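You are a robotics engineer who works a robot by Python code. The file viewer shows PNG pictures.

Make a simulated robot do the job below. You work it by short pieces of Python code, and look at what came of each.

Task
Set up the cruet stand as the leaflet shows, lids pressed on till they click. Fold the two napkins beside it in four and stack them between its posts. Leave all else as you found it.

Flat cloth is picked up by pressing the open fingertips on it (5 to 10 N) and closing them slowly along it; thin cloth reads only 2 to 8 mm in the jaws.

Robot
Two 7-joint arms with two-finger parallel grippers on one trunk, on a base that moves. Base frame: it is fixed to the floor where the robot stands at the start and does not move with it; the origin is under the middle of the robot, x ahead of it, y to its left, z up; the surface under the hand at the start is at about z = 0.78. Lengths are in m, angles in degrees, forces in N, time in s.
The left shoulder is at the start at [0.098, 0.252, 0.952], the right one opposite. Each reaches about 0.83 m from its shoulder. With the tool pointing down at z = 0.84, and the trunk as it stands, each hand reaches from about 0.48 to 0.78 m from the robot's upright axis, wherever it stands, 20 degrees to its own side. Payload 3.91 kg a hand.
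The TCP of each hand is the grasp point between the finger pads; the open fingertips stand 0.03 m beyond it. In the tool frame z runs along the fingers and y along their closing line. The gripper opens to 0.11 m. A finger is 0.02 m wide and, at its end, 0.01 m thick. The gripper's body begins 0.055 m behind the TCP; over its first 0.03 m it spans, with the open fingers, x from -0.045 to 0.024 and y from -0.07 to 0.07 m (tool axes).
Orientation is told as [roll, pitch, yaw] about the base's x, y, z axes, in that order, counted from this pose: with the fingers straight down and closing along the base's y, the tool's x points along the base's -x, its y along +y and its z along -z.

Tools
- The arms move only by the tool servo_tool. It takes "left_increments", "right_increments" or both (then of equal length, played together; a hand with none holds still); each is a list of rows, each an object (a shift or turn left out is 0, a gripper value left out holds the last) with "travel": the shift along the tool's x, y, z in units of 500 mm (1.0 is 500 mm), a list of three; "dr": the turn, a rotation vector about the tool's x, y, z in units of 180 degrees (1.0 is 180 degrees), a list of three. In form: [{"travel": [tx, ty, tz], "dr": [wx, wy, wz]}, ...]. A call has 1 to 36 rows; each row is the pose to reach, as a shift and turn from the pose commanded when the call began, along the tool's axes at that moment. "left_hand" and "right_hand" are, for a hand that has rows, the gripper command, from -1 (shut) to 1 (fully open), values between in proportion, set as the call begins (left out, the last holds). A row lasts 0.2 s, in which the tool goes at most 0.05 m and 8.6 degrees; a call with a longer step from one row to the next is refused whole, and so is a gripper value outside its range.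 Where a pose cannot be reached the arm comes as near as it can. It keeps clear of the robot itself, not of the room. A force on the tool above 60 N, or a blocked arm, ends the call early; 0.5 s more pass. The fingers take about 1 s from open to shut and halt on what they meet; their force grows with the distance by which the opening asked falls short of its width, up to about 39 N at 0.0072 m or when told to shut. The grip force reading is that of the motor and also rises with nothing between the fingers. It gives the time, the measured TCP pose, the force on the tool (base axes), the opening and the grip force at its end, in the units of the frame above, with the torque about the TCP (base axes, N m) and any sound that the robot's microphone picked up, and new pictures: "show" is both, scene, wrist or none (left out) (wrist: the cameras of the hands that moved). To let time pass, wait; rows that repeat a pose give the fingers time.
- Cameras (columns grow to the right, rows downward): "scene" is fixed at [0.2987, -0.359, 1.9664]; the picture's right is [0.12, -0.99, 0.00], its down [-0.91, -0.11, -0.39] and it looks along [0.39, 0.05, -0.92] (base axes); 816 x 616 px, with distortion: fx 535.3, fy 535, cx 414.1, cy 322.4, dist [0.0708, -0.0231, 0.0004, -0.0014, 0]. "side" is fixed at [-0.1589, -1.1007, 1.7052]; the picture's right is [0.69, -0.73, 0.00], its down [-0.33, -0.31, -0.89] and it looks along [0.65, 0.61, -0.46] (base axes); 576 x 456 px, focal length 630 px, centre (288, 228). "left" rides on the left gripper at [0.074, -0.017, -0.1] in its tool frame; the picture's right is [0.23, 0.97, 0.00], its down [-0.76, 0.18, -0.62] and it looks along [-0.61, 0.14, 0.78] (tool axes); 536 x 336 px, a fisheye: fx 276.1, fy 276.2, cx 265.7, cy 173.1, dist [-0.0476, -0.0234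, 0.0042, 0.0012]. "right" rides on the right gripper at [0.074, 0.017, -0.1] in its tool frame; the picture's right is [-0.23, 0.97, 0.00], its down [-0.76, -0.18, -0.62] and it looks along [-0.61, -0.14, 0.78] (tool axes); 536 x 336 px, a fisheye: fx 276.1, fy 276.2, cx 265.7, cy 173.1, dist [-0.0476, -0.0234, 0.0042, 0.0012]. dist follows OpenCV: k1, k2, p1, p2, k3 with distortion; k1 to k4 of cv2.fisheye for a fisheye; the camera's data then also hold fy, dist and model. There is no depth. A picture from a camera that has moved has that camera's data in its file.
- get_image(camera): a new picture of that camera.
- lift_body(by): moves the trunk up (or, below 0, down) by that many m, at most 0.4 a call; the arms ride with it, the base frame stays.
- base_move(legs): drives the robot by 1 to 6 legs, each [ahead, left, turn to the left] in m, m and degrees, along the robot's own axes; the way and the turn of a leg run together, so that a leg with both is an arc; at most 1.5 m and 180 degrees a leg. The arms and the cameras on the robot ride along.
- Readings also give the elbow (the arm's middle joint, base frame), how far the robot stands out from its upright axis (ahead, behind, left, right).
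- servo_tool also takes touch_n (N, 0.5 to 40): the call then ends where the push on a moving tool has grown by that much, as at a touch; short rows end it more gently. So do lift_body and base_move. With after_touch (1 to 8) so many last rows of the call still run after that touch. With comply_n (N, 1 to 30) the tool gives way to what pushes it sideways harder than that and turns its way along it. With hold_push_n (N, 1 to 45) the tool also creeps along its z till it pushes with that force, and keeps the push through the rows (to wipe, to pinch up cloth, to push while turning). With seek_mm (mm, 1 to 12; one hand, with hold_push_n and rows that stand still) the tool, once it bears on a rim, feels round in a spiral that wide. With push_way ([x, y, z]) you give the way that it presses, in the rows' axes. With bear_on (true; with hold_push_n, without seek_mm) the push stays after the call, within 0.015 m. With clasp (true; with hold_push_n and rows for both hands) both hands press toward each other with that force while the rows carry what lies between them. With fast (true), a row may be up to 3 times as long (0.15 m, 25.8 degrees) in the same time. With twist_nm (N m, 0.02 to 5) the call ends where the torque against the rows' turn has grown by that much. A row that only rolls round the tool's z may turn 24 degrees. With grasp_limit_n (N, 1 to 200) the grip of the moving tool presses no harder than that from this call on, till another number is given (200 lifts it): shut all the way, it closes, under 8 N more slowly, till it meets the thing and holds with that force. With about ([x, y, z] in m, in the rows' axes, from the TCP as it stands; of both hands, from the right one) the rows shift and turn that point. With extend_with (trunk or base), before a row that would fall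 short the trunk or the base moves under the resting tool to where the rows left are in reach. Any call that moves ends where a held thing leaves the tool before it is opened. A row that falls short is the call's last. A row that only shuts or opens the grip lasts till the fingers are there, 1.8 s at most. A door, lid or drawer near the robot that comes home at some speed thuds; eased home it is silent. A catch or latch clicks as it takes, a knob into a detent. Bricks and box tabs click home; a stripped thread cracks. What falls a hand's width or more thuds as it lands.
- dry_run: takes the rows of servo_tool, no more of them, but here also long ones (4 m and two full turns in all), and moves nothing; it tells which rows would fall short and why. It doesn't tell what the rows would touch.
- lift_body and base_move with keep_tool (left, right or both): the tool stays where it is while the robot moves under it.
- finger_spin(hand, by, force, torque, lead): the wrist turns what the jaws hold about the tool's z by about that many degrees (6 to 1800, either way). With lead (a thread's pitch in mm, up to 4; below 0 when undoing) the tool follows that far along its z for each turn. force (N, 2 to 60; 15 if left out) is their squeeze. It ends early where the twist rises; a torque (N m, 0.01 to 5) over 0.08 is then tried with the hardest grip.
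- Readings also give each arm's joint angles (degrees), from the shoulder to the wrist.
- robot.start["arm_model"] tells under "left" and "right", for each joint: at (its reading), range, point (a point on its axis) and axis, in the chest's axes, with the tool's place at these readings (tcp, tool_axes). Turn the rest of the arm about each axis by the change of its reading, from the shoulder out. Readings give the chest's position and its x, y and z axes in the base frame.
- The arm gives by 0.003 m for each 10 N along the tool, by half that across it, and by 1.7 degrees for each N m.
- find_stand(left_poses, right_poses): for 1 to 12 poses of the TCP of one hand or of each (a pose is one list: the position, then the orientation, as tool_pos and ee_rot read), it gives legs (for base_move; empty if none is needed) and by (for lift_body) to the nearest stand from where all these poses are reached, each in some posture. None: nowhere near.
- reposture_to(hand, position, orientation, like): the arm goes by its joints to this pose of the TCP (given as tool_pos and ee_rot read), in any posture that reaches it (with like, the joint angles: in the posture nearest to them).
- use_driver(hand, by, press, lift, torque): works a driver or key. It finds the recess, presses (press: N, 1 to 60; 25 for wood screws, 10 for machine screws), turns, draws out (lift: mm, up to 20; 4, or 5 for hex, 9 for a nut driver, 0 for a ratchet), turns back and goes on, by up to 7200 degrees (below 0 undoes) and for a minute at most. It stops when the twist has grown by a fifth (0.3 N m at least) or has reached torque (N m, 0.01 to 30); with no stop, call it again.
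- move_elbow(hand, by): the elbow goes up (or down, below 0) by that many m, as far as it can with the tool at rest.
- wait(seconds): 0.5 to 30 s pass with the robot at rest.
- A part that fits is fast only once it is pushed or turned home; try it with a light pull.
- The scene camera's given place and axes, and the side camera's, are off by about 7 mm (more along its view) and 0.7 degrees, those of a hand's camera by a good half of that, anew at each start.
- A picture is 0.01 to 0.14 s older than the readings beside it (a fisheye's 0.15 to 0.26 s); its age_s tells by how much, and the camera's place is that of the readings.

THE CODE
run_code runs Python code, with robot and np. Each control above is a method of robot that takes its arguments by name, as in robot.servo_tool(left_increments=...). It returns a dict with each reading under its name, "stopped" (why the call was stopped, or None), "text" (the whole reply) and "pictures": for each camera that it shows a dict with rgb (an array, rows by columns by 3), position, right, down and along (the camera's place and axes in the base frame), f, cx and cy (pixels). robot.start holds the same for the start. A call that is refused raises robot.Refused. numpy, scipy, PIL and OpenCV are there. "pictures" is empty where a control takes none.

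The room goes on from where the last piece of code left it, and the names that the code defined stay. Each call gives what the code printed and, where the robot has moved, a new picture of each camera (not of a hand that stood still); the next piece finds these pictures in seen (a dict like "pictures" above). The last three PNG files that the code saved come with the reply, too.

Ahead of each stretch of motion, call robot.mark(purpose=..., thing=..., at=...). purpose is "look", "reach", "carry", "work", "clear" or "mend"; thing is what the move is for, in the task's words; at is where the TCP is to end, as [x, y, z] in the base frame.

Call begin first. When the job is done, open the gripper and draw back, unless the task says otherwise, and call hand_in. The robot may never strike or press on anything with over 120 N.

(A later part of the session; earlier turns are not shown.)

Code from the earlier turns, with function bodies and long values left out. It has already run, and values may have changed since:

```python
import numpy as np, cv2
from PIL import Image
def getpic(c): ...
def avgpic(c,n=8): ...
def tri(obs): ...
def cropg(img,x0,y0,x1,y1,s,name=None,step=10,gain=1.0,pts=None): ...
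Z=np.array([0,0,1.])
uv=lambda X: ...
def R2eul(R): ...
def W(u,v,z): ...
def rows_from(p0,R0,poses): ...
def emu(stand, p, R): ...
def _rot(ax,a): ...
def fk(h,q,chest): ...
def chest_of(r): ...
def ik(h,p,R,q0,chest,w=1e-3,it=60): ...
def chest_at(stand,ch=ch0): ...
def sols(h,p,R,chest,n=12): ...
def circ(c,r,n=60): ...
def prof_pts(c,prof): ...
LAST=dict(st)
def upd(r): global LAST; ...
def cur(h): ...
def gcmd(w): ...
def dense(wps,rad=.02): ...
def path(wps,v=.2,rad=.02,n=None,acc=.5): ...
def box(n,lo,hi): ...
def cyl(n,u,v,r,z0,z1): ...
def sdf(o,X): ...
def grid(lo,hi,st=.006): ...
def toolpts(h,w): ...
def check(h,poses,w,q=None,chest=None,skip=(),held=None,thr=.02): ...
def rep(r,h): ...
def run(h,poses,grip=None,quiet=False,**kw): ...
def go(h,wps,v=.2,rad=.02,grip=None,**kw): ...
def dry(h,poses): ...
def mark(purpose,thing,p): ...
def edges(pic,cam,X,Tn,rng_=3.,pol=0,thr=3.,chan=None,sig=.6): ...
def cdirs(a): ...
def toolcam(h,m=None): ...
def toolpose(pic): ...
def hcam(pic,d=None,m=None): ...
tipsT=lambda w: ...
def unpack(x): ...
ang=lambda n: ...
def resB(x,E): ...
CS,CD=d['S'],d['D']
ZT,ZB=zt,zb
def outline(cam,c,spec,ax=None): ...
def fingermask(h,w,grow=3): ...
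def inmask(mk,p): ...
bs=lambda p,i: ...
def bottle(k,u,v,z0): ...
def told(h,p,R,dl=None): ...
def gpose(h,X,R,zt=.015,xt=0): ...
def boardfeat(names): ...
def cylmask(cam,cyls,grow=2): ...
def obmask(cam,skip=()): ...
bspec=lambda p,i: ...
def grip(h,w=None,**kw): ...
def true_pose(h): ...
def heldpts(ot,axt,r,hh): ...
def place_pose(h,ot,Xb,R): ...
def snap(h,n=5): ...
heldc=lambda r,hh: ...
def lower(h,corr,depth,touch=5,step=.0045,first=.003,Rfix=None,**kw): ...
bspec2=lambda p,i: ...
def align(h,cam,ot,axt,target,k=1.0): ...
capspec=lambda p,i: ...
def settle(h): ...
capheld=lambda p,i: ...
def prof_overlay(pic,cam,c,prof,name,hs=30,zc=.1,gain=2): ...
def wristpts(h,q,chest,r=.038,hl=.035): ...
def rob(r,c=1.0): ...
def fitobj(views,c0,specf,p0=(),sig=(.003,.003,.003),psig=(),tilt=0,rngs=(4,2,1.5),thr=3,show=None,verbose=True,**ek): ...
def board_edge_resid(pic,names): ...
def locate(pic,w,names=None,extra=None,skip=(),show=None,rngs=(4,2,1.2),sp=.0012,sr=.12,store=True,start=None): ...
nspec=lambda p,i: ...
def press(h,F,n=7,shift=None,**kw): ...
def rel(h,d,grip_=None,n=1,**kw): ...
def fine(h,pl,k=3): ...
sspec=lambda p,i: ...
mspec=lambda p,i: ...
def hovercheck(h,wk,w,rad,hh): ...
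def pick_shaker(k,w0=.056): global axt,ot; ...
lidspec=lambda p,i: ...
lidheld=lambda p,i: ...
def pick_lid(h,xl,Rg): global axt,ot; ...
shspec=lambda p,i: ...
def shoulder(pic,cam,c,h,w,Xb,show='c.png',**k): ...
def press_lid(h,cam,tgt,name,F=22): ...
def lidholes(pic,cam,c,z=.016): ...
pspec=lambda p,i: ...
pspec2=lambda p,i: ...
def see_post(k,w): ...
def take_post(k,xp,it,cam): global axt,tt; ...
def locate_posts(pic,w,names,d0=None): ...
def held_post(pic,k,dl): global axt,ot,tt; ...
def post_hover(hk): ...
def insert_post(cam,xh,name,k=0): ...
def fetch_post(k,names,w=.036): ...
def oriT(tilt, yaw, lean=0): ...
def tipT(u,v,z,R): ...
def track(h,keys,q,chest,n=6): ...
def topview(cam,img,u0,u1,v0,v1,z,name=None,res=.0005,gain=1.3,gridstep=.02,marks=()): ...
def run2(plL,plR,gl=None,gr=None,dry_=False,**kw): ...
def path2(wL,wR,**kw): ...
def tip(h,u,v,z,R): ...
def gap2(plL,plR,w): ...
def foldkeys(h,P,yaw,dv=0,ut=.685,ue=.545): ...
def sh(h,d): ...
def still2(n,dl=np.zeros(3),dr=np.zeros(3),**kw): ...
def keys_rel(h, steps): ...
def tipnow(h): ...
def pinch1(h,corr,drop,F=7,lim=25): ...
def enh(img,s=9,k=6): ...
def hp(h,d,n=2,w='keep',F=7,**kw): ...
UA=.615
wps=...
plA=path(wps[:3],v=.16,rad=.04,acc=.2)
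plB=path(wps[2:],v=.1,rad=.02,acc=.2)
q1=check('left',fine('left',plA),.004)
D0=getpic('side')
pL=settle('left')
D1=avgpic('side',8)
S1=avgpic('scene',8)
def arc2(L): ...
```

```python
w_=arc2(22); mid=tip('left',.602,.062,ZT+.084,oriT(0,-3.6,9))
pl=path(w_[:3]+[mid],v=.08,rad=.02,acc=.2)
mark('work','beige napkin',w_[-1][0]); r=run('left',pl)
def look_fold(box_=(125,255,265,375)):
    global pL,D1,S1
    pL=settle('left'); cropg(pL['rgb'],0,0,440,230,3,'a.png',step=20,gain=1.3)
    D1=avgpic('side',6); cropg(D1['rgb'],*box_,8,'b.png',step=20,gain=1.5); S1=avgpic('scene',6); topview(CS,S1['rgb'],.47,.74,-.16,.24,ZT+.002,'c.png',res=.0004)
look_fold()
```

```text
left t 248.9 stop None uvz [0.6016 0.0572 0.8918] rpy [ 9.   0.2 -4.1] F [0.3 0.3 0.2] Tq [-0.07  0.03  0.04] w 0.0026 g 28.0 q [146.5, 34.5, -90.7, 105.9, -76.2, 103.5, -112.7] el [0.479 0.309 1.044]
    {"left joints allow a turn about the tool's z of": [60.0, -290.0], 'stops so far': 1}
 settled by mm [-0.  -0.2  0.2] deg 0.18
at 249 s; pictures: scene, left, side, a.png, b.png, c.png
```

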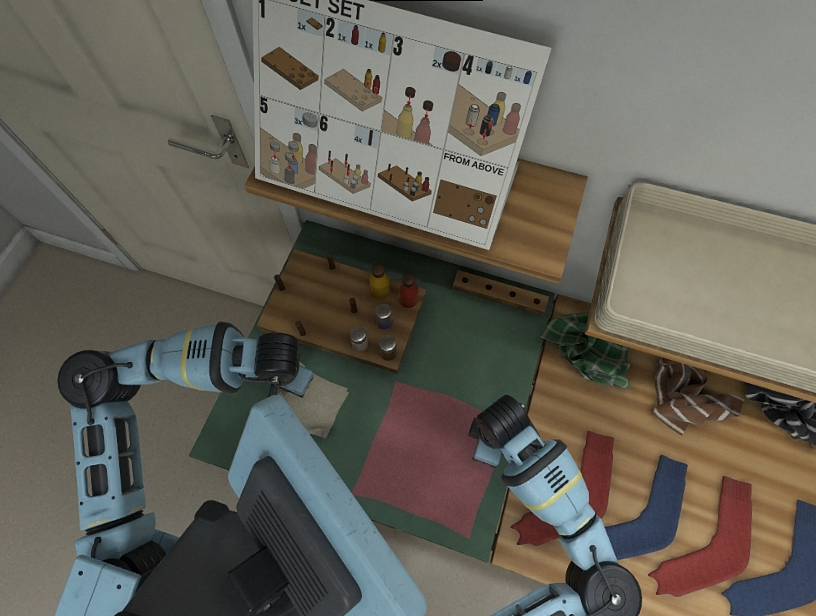

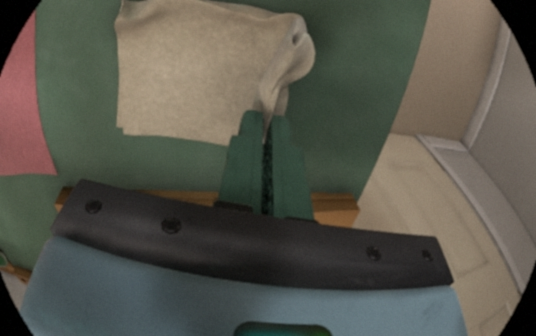

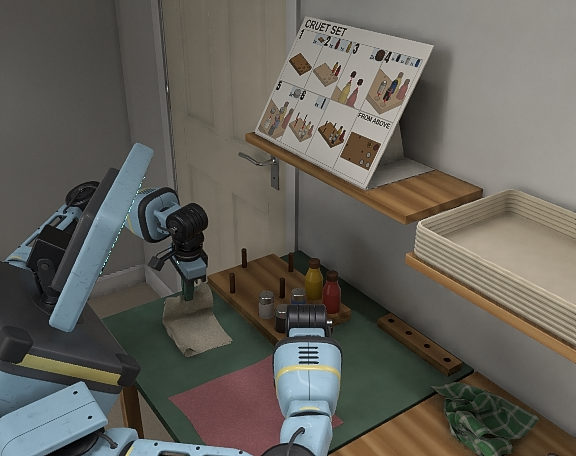

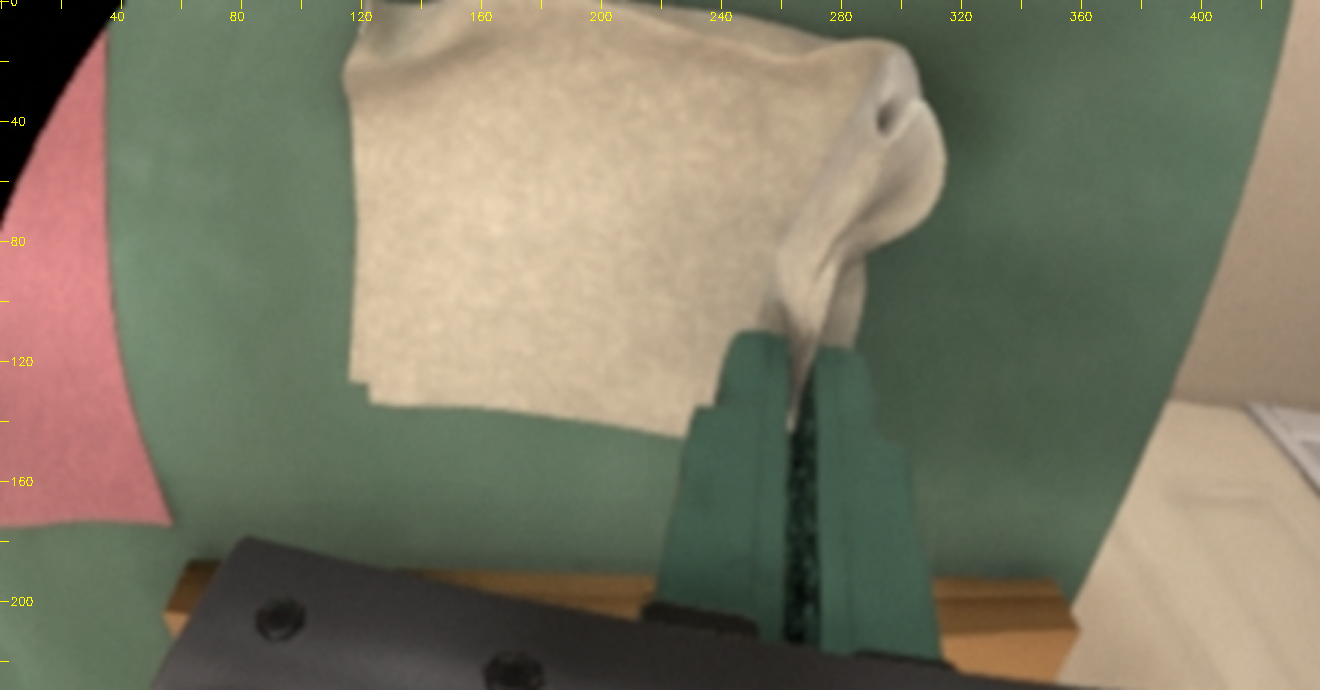

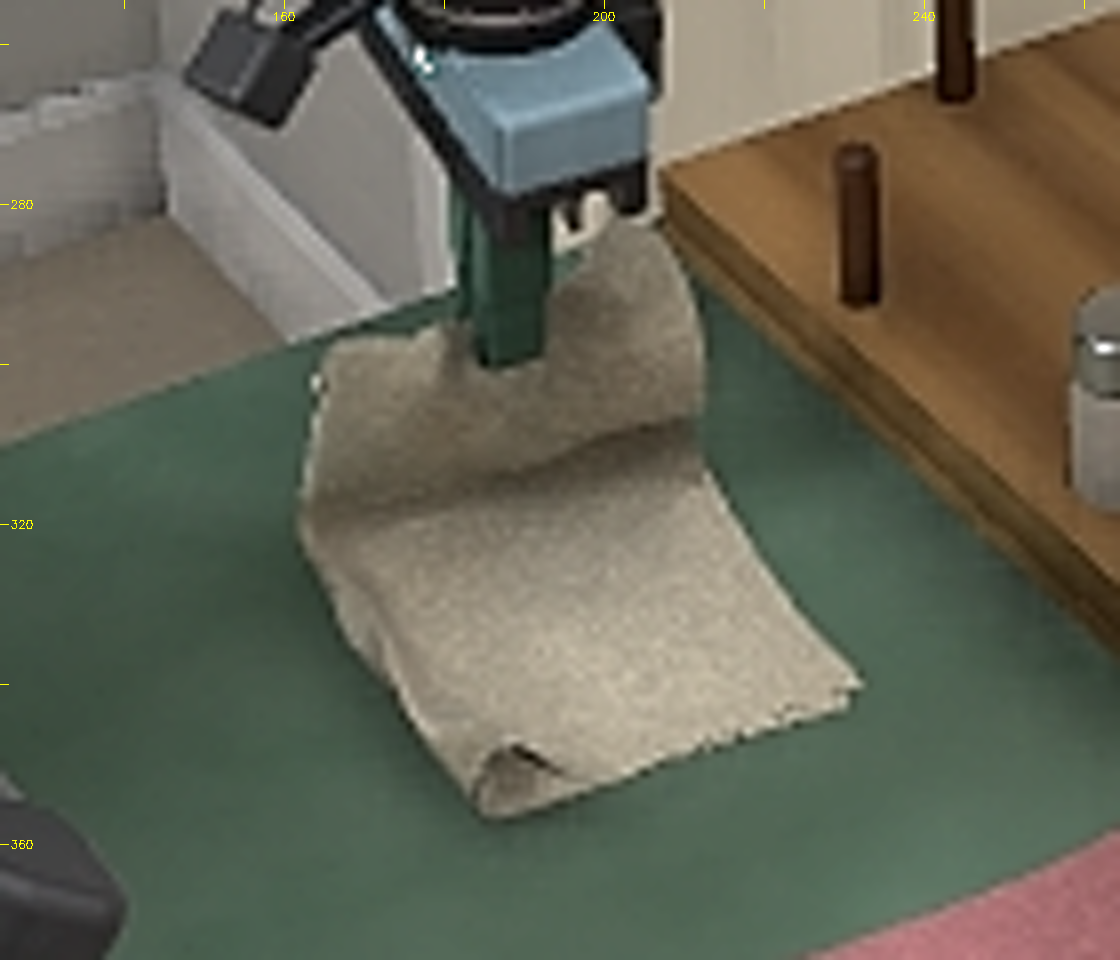

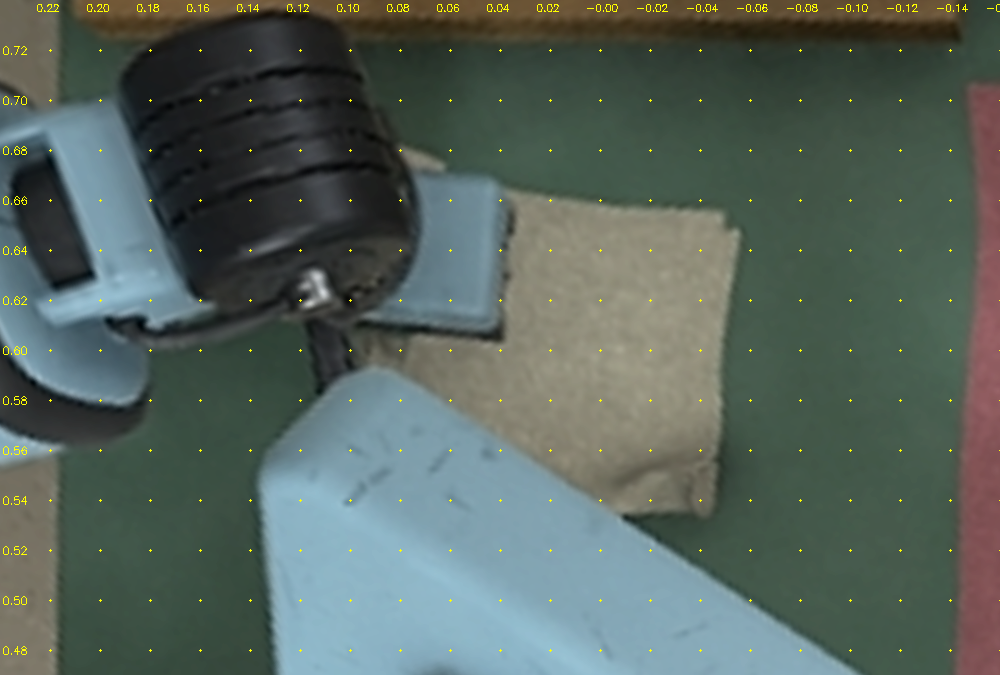

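```python
w2=[cur('left'),tip('left',.599,.026,ZT+.064,oriT(0,-4.5,17)),tip('left',.595,-.011,ZT+.022,oriT(0,-5,24))]
pl=path(w2,v=.07,rad=.02,acc=.2); check('left',pl,.03); r=run('left',pl); look_fold((135,270,265,375))
```

```text
check n=10 ikerr 0.0000 q [ 143.   14.  -99.   98.  -80.  107. -104.] | fing-table 0.011@9
left t 251.8 stop None uvz [ 0.5947 -0.0226  0.8277] rpy [24.1  2.2 -4.5] F [-0.6 -0.2  0.3] Tq [-0.02 -0.06  0.  ] w 0.0026 g 28.3 q [148.0, 13.1, -105.2, 98.0, -75.9, 101.4, -104.7] el [0.516 0.193 1.058]
    {"left joints allow a turn about the tool's z of": [70.0, -280.0], 'stops so far': 1}
at 252 s; pictures: scene, left, side, a.png, b.png, c.png
```

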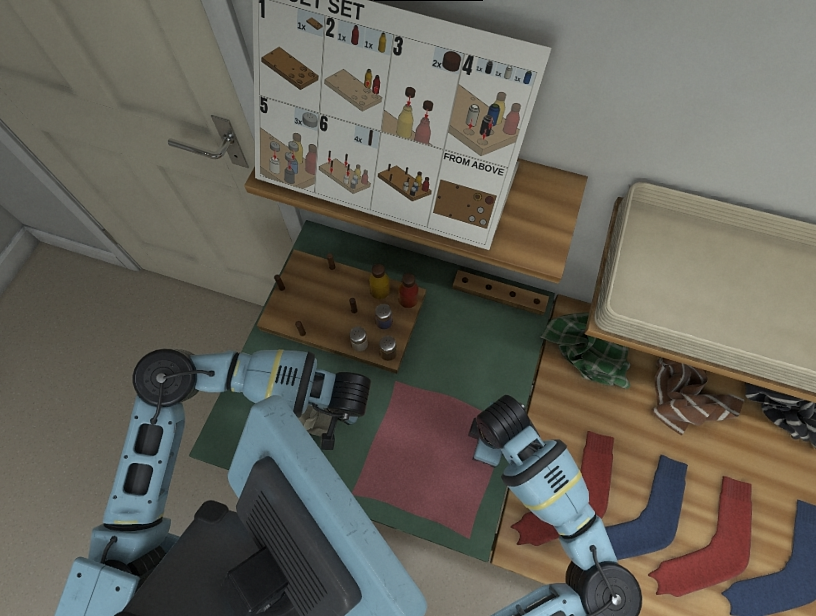

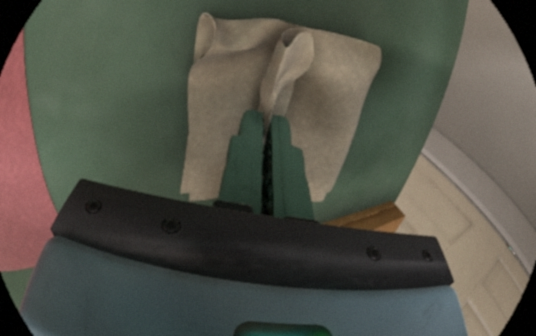

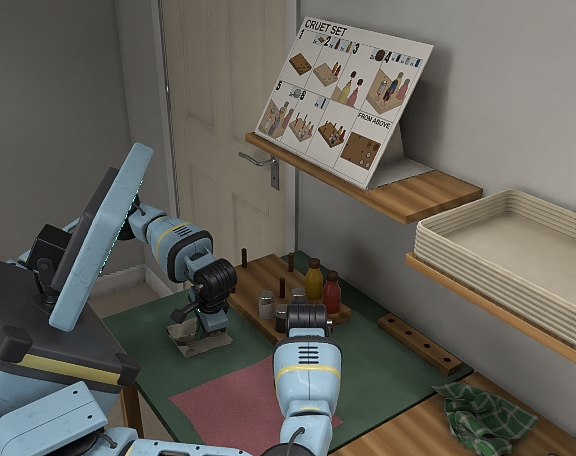

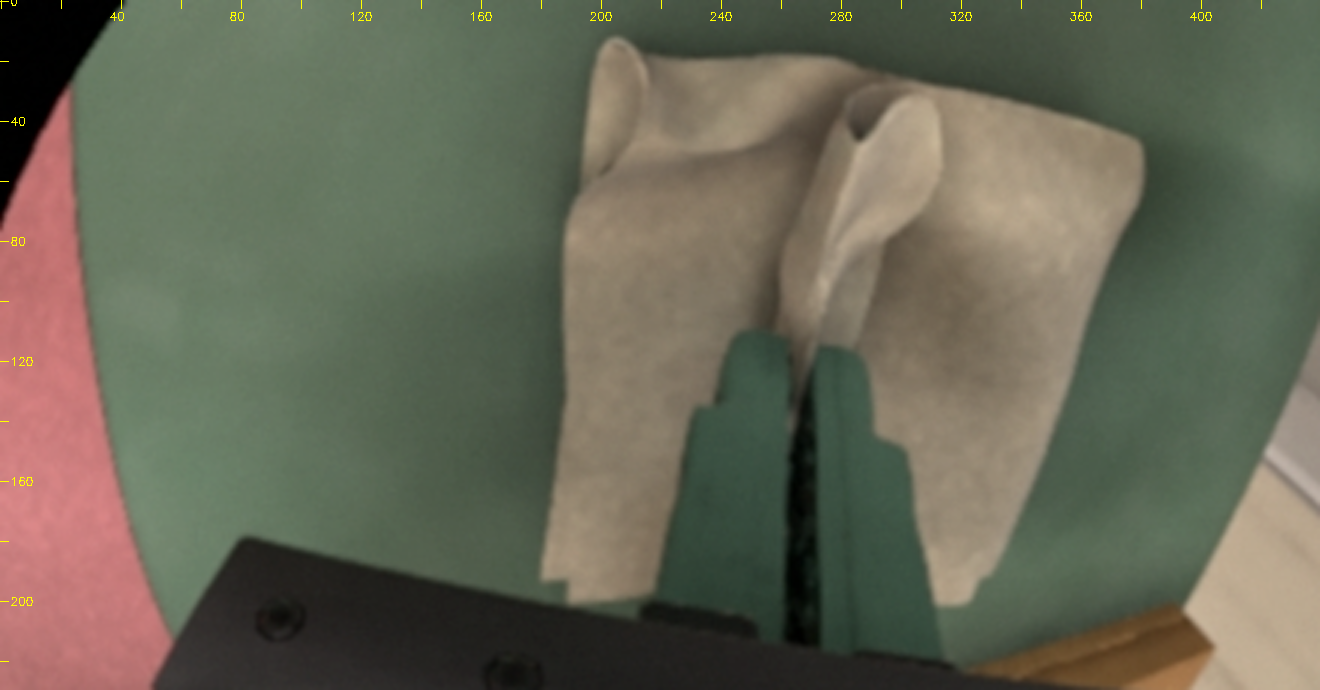

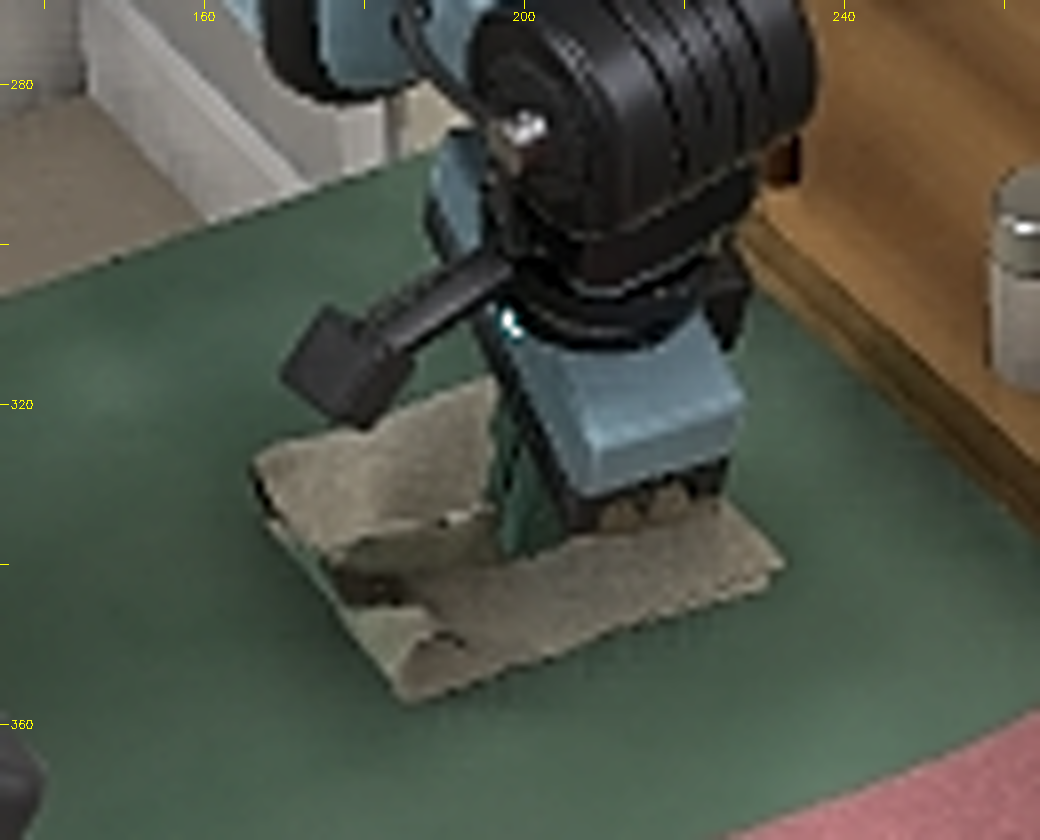

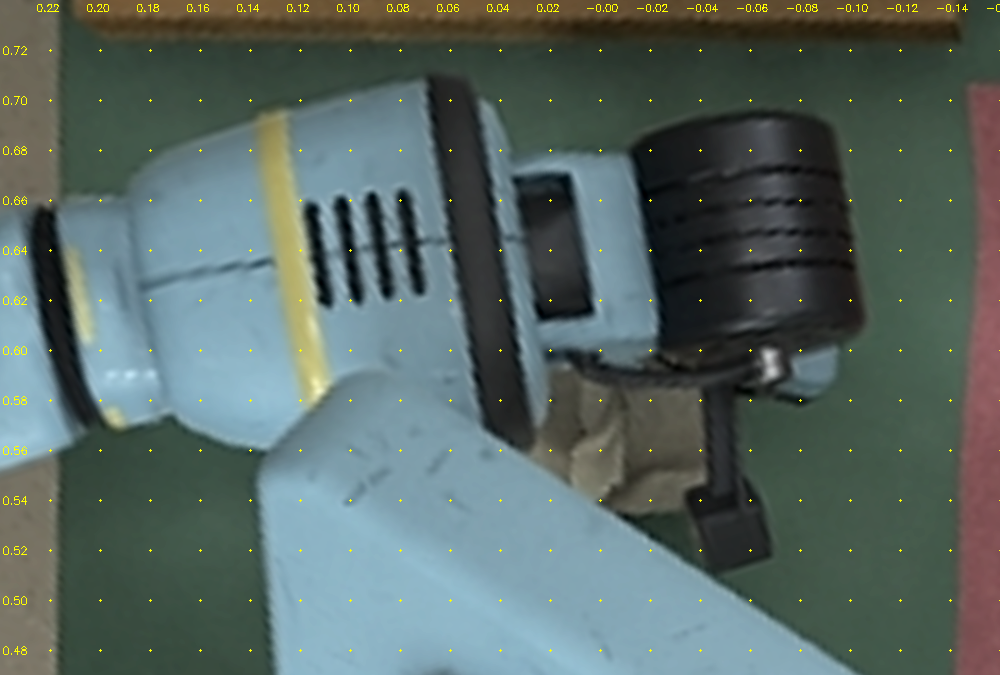

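```python
_=topview(hcam(pL),pL['rgb'],.5,.7,-.1,.14,ZT+.002,'d.png',res=.0003,gain=1.3,gridstep=.01)
p0,Rc=cur('left'); Yh=Rc[:,1].copy(); Yh[2]=0; Yh/=np.linalg.norm(Yh)
mark('clear','beige napkin',p0-.014*Yh+.003*Z)
r=run('left',[(p0-.005*Yh+.001*Z,Rc),(p0-.011*Yh+.002*Z,Rc),(p0-.014*Yh+.003*Z,Rc)],gcmd(.036))
pL=settle('left'); cropg(pL['rgb'],130,0,440,230,4,'a.png',step=20,gain=1.4)
D1=avgpic('side',6); _=cropg(D1['rgb'],150,300,250,370,11,'b.png',step=20,gain=1.6)
```

```text
left t 253.4 stop None uvz [ 0.5935 -0.0376  0.8311] rpy [24.1  2.2 -4.5] F [-0.4 -0.2  0.1] Tq [ 0.01 -0.04  0.01] w 0.0356 g 0.1 q [147.9, 10.9, -104.3, 96.1, -75.2, 102.0, -104.2] el [0.518 0.179 1.059]
    {"left joints allow a turn about the tool's z of": [70.0, -280.0], 'stops so far': 1}
at 254 s; pictures: scene, left, side, d.png, a.png, b.png
```

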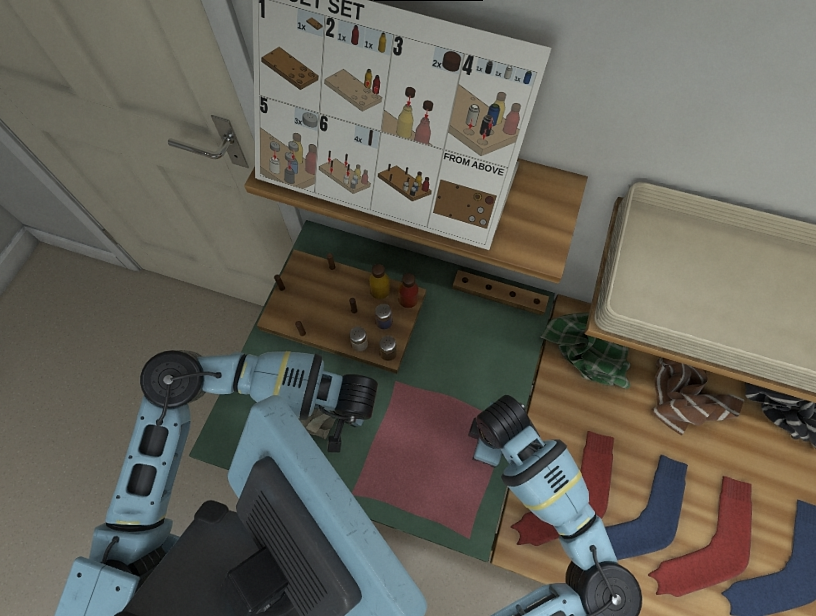

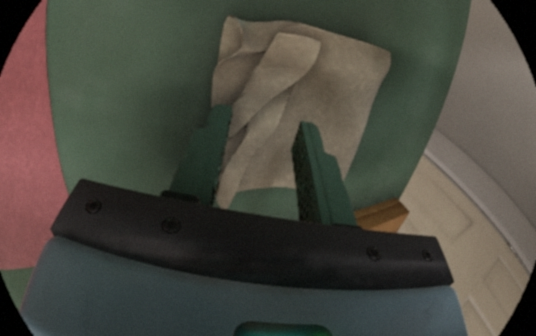

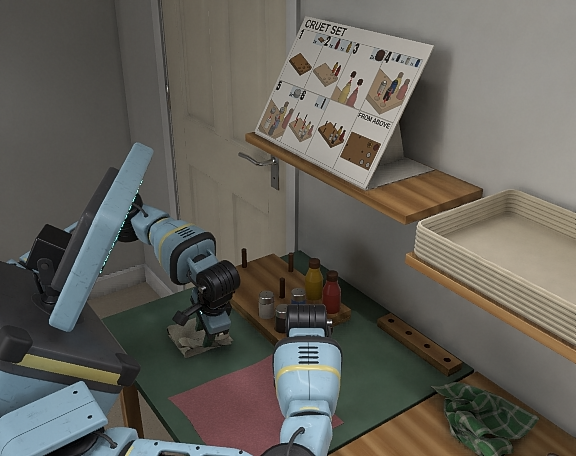

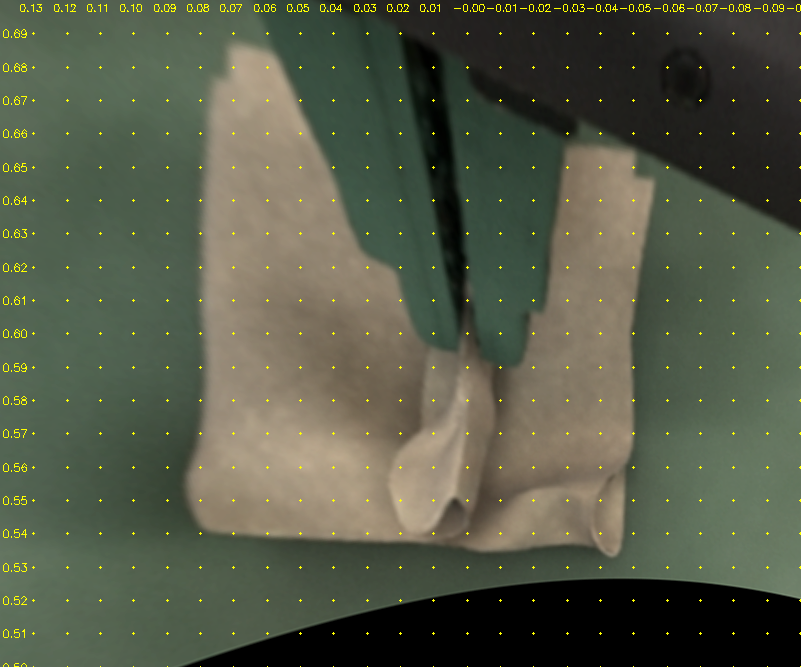

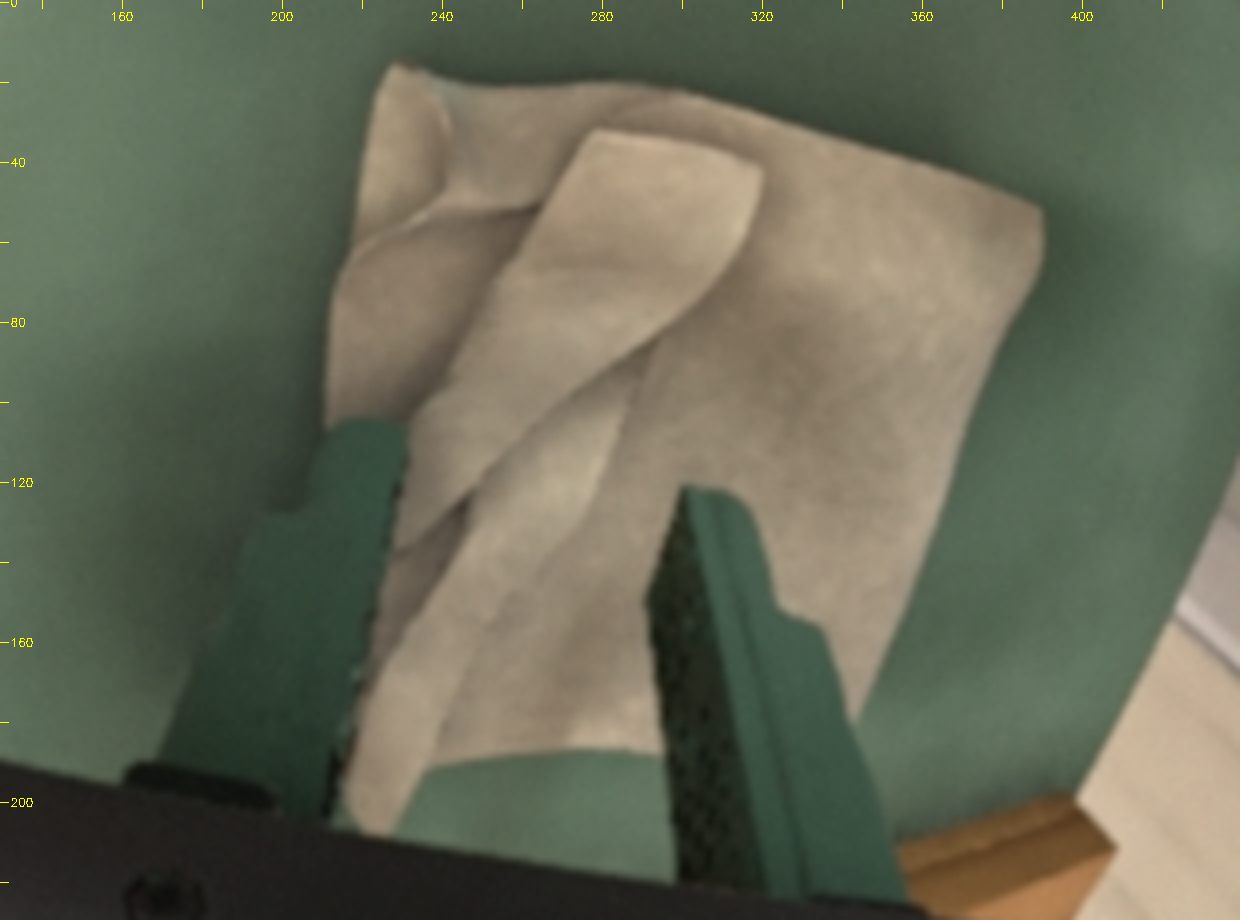

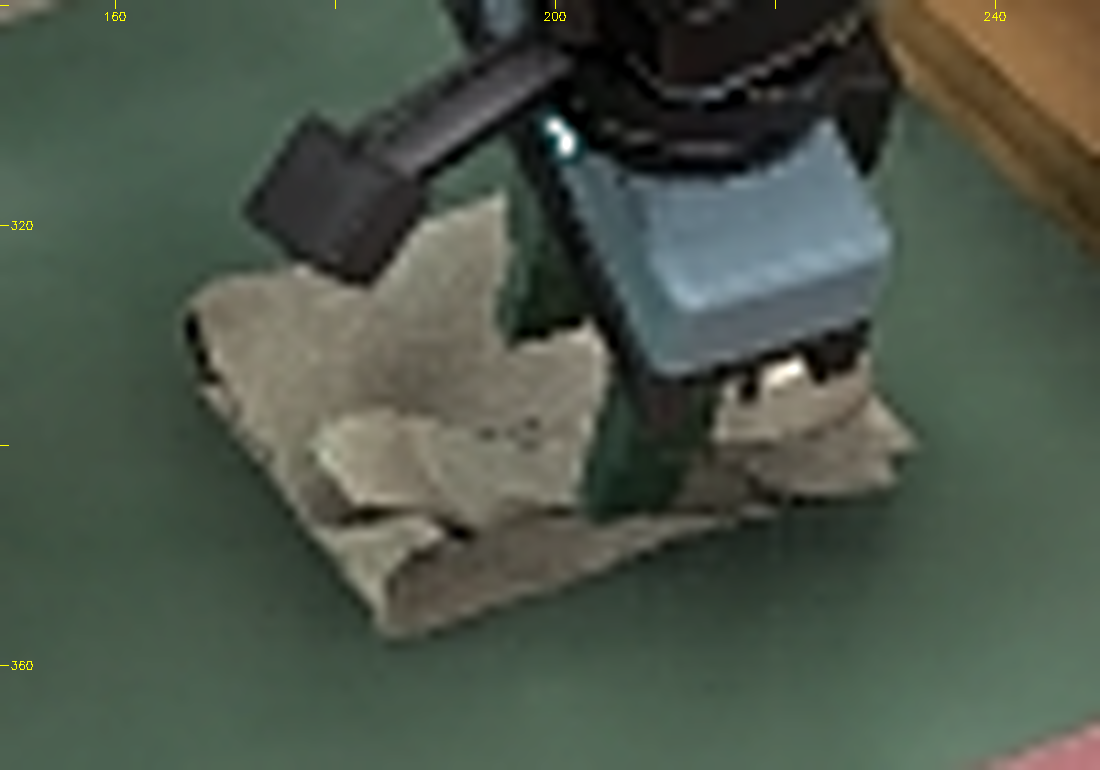

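```python
pL=snap('left',10); cL_=hcam(pL)
_=topview(cL_,pL['rgb'],.5,.7,-.1,.11,ZT+.012,'a.png',res=.00025,gain=1.4,gridstep=.01)
D1=avgpic('side',12); _=cropg(D1['rgb'],160,310,240,365,16,'b.png',step=5,gain=1.7)
S1=avgpic('scene',10); _=cropg(S1['rgb'],285,395,350,450,16,'c.png',step=5,gain=2)
for a,b in (((320,42),(178.5,340)),((278,33),(183,345.5)),((389,54),(166.5,328)),((229,16),(185,357.5))):
    X,e=tri([(cL_,a),(CD,b)]); print(uv(X)-[0,0,ZT],e)
```

```text
[0.5423 0.003  0.0172] [array([ 0.3, -0.2]), array([0.1, 0.1])]
[ 0.5397 -0.0248  0.0202] [array([-0.2,  0.2]), array([-0.1,  0.1])]
[0.5429 0.0698 0.0111] [array([0.2, 0. ]), array([0. , 0.1])]
[ 0.5343 -0.0435  0.0003] [array([ 0.5, -0.7]), array([0.2, 0. ])]
at 254 s; pictures: a.png, b.png, c.png
```

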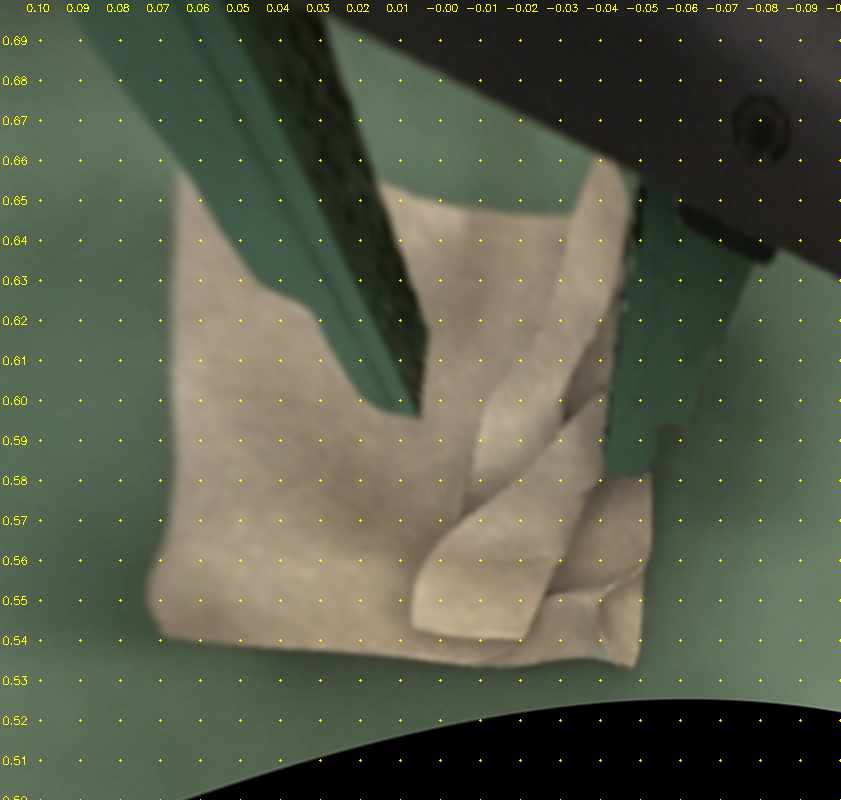

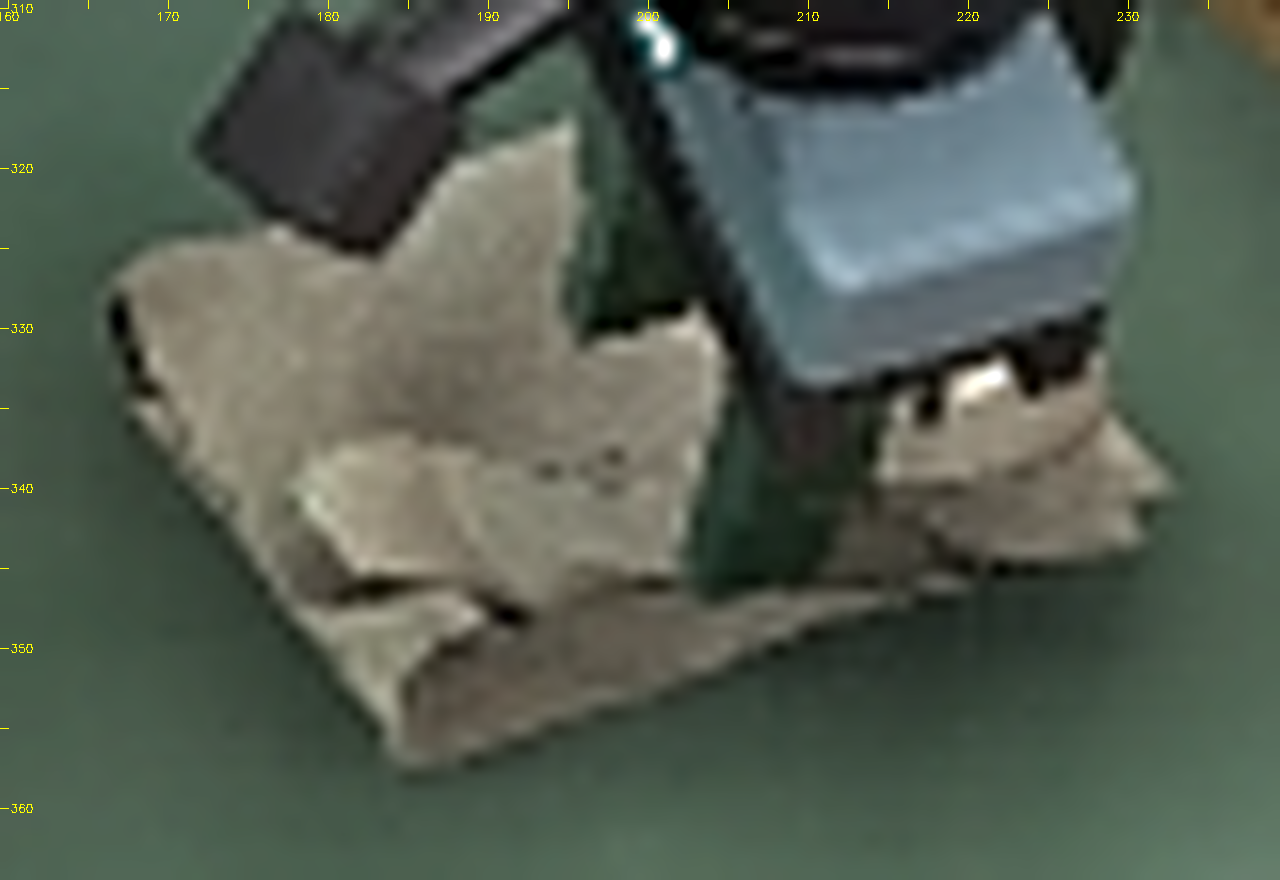

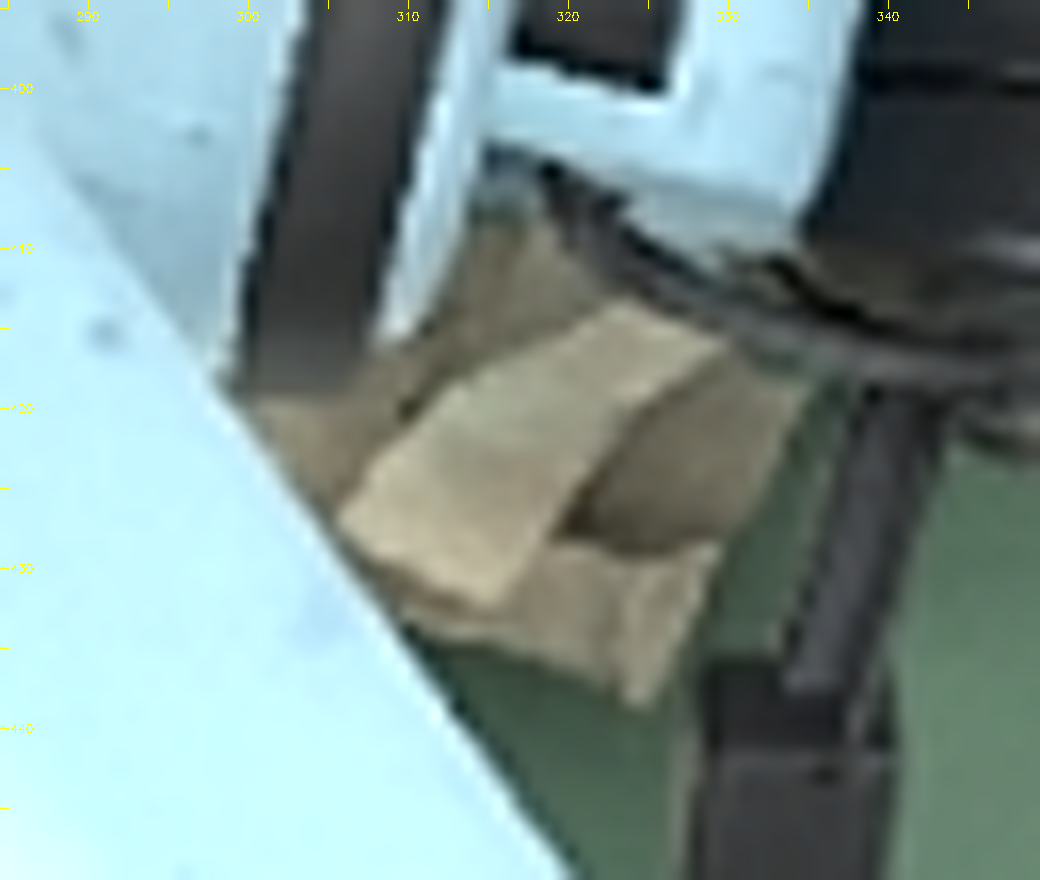

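```python
Rv=oriT(0,-5); tg=tip('left',.563,-.027,ZT+.032,Rv)
pl=path([cur('left'),tip('left',.585,-.03,ZT+.034,oriT(0,-5,14)),tg],v=.15,rad=.01,acc=.4); check('left',pl,.08)
mark('mend','beige napkin',tg[0]); r=run('left',pl,gcmd(.08))
def look2(u0=.5,u1=.7,v0=-.1,v1=.11,zz=.01,box_=(160,305,240,365)):
    global pL,D1,S1,cL_
    upd(robot.wait(seconds=.5)); pL=snap('left',8); cL_=hcam(pL)
    topview(cL_,pL['rgb'],u0,u1,v0,v1,ZT+zz,'a.png',res=.00025,gain=1.4,gridstep=.01)
    D1=avgpic('side',8); cropg(D1['rgb'],*box_,14,'b.png',step=5,gain=1.7); S1=avgpic('scene',6)
look2()
```

```text
check n=7 ikerr 0.0000 q [ 146.   28.  -96.  112.  -75.   86. -102.] | fing-table 0.005@0
left t 255.7 stop None uvz [ 0.5631 -0.0274  0.8418] rpy [ 0.   0.  -5.1] F [-0.2  0.1  0.2] Tq [-0.01 -0.03  0.02] w 0.0799 g 0.1 q [145.6, 27.9, -96.0, 112.2, -74.9, 86.3, -102.2] el [0.496 0.273 1.043]
    {"left joints allow a turn about the tool's z of": [70.0, -280.0], 'stops so far': 1}
 settled by mm [0.1 0.1 0.1] deg 0.18
at 256 s; pictures: scene, left, side, a.png, b.png
```

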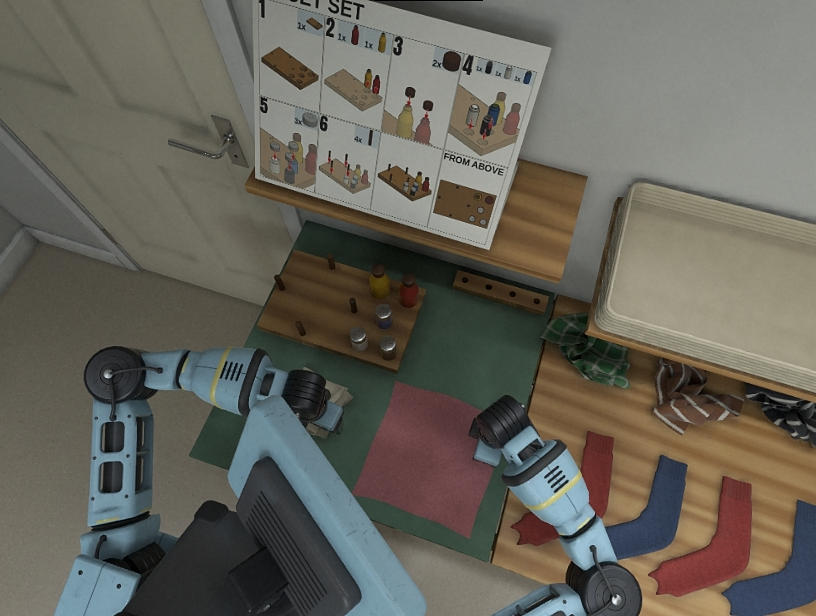

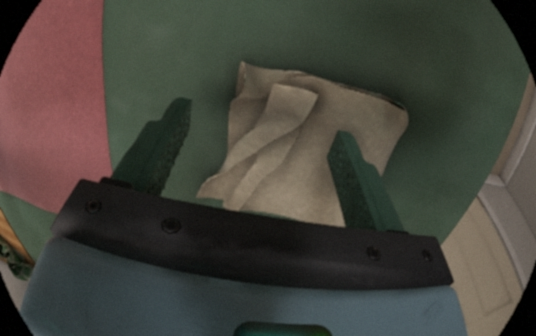

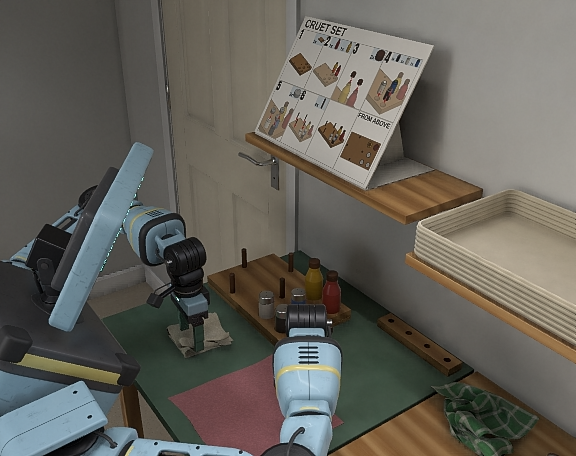

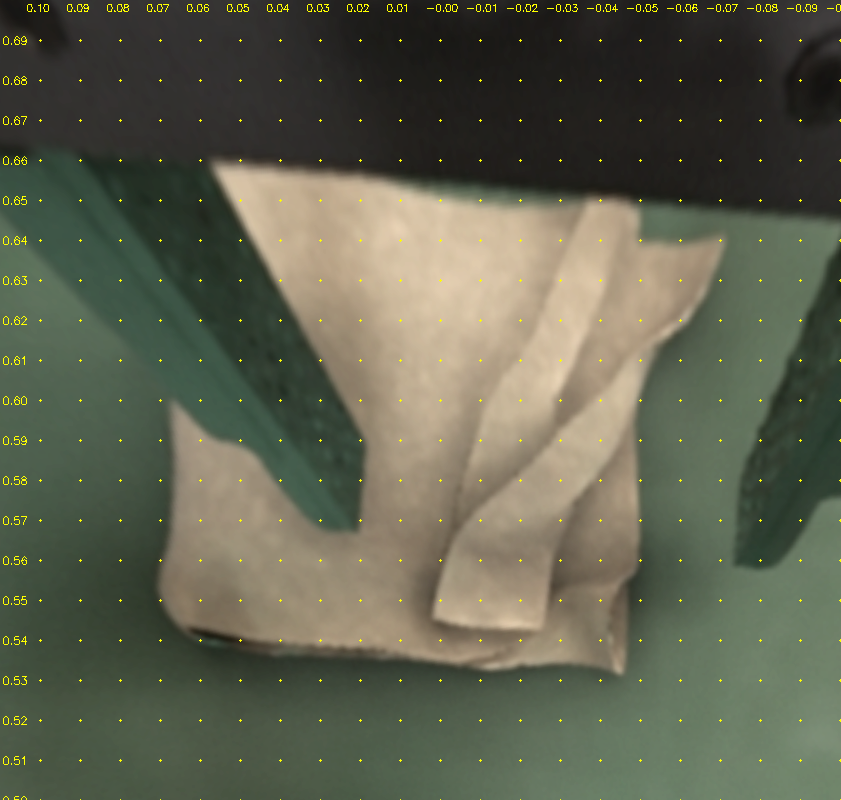

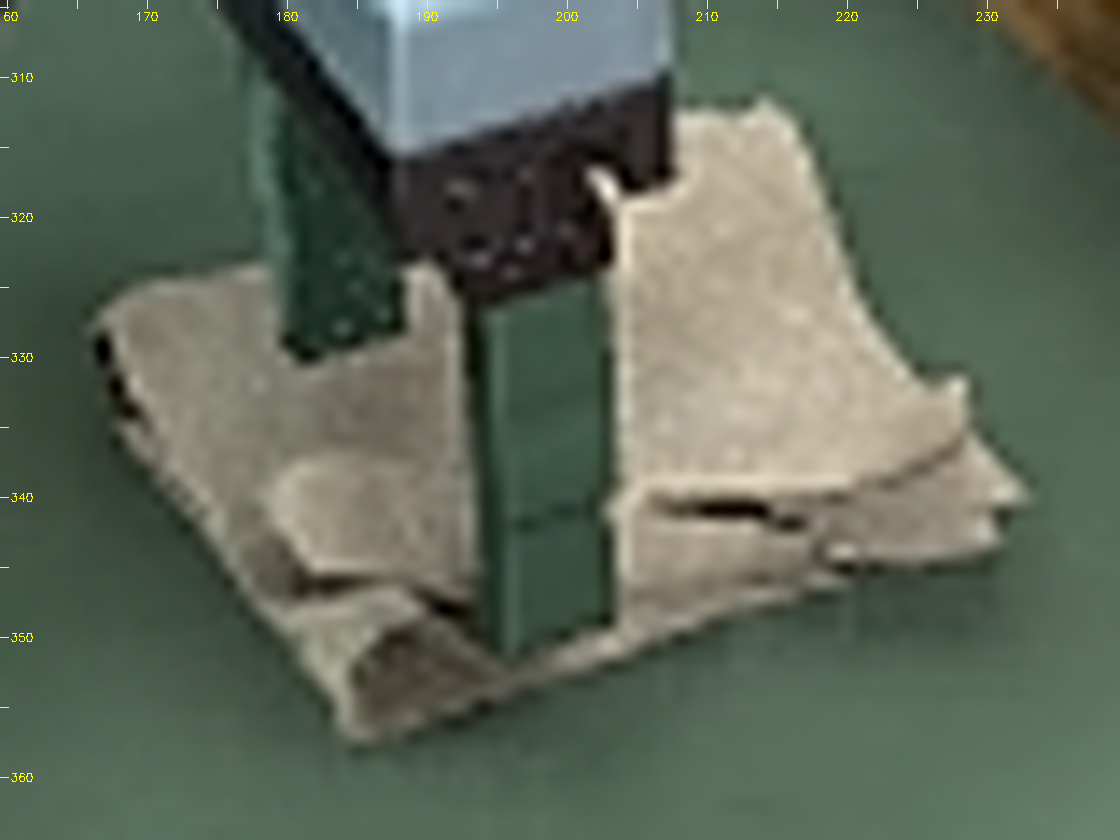

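```python
def pad(u,v,h,R=None,w=.08,s=1):
    # pose that puts the inner lower edge of the +y (s=1) finger at (u,v,h)
    R=Rv if R is None else R
    return told('left',W(u,v,ZT+h)-.03*R[:,2]-s*w/2*R[:,1],R)
print(uv(cur('left')[0]+.03*cur('left')[1][:,2]+.04*cur('left')[1][:,1])-[0,0,ZT])
w_=[cur('left'),pad(.556,.014,.0115),pad(.555,.001,.0115),pad(.554,-.012,.02),pad(.553,-.026,.029),pad(.552,-.048,.027)]
pl=path(w_,v=.05,rad=.006,acc=.2); print(len(pl)); check('left',pl,.08)
r=run('left',pl); look2()
```

```text
[0.5667 0.0128 0.0327]
11
 check n=11 ikerr 0.0000 q [145.  18. -95. 108. -75.  85. -96.] | fing-table 0.012@3
left t 258.9 stop None uvz [ 0.5485 -0.0878  0.8358] rpy [ 0.1  0.  -5.1] F [ 0.2 -0.3  0.3] Tq [0.04 0.02 0.03] w 0.0799 g 0.0 q [145.1, 17.8, -95.6, 108.4, -74.8, 84.8, -96.0] el [0.515 0.218 1.046]
    {"left joints allow a turn about the tool's z of": [70.0, -280.0], 'stops so far': 1}
 settled by mm [-0.1  0.2  0.2] deg 0.16
at 259 s; pictures: scene, left, side, a.png, b.png
```

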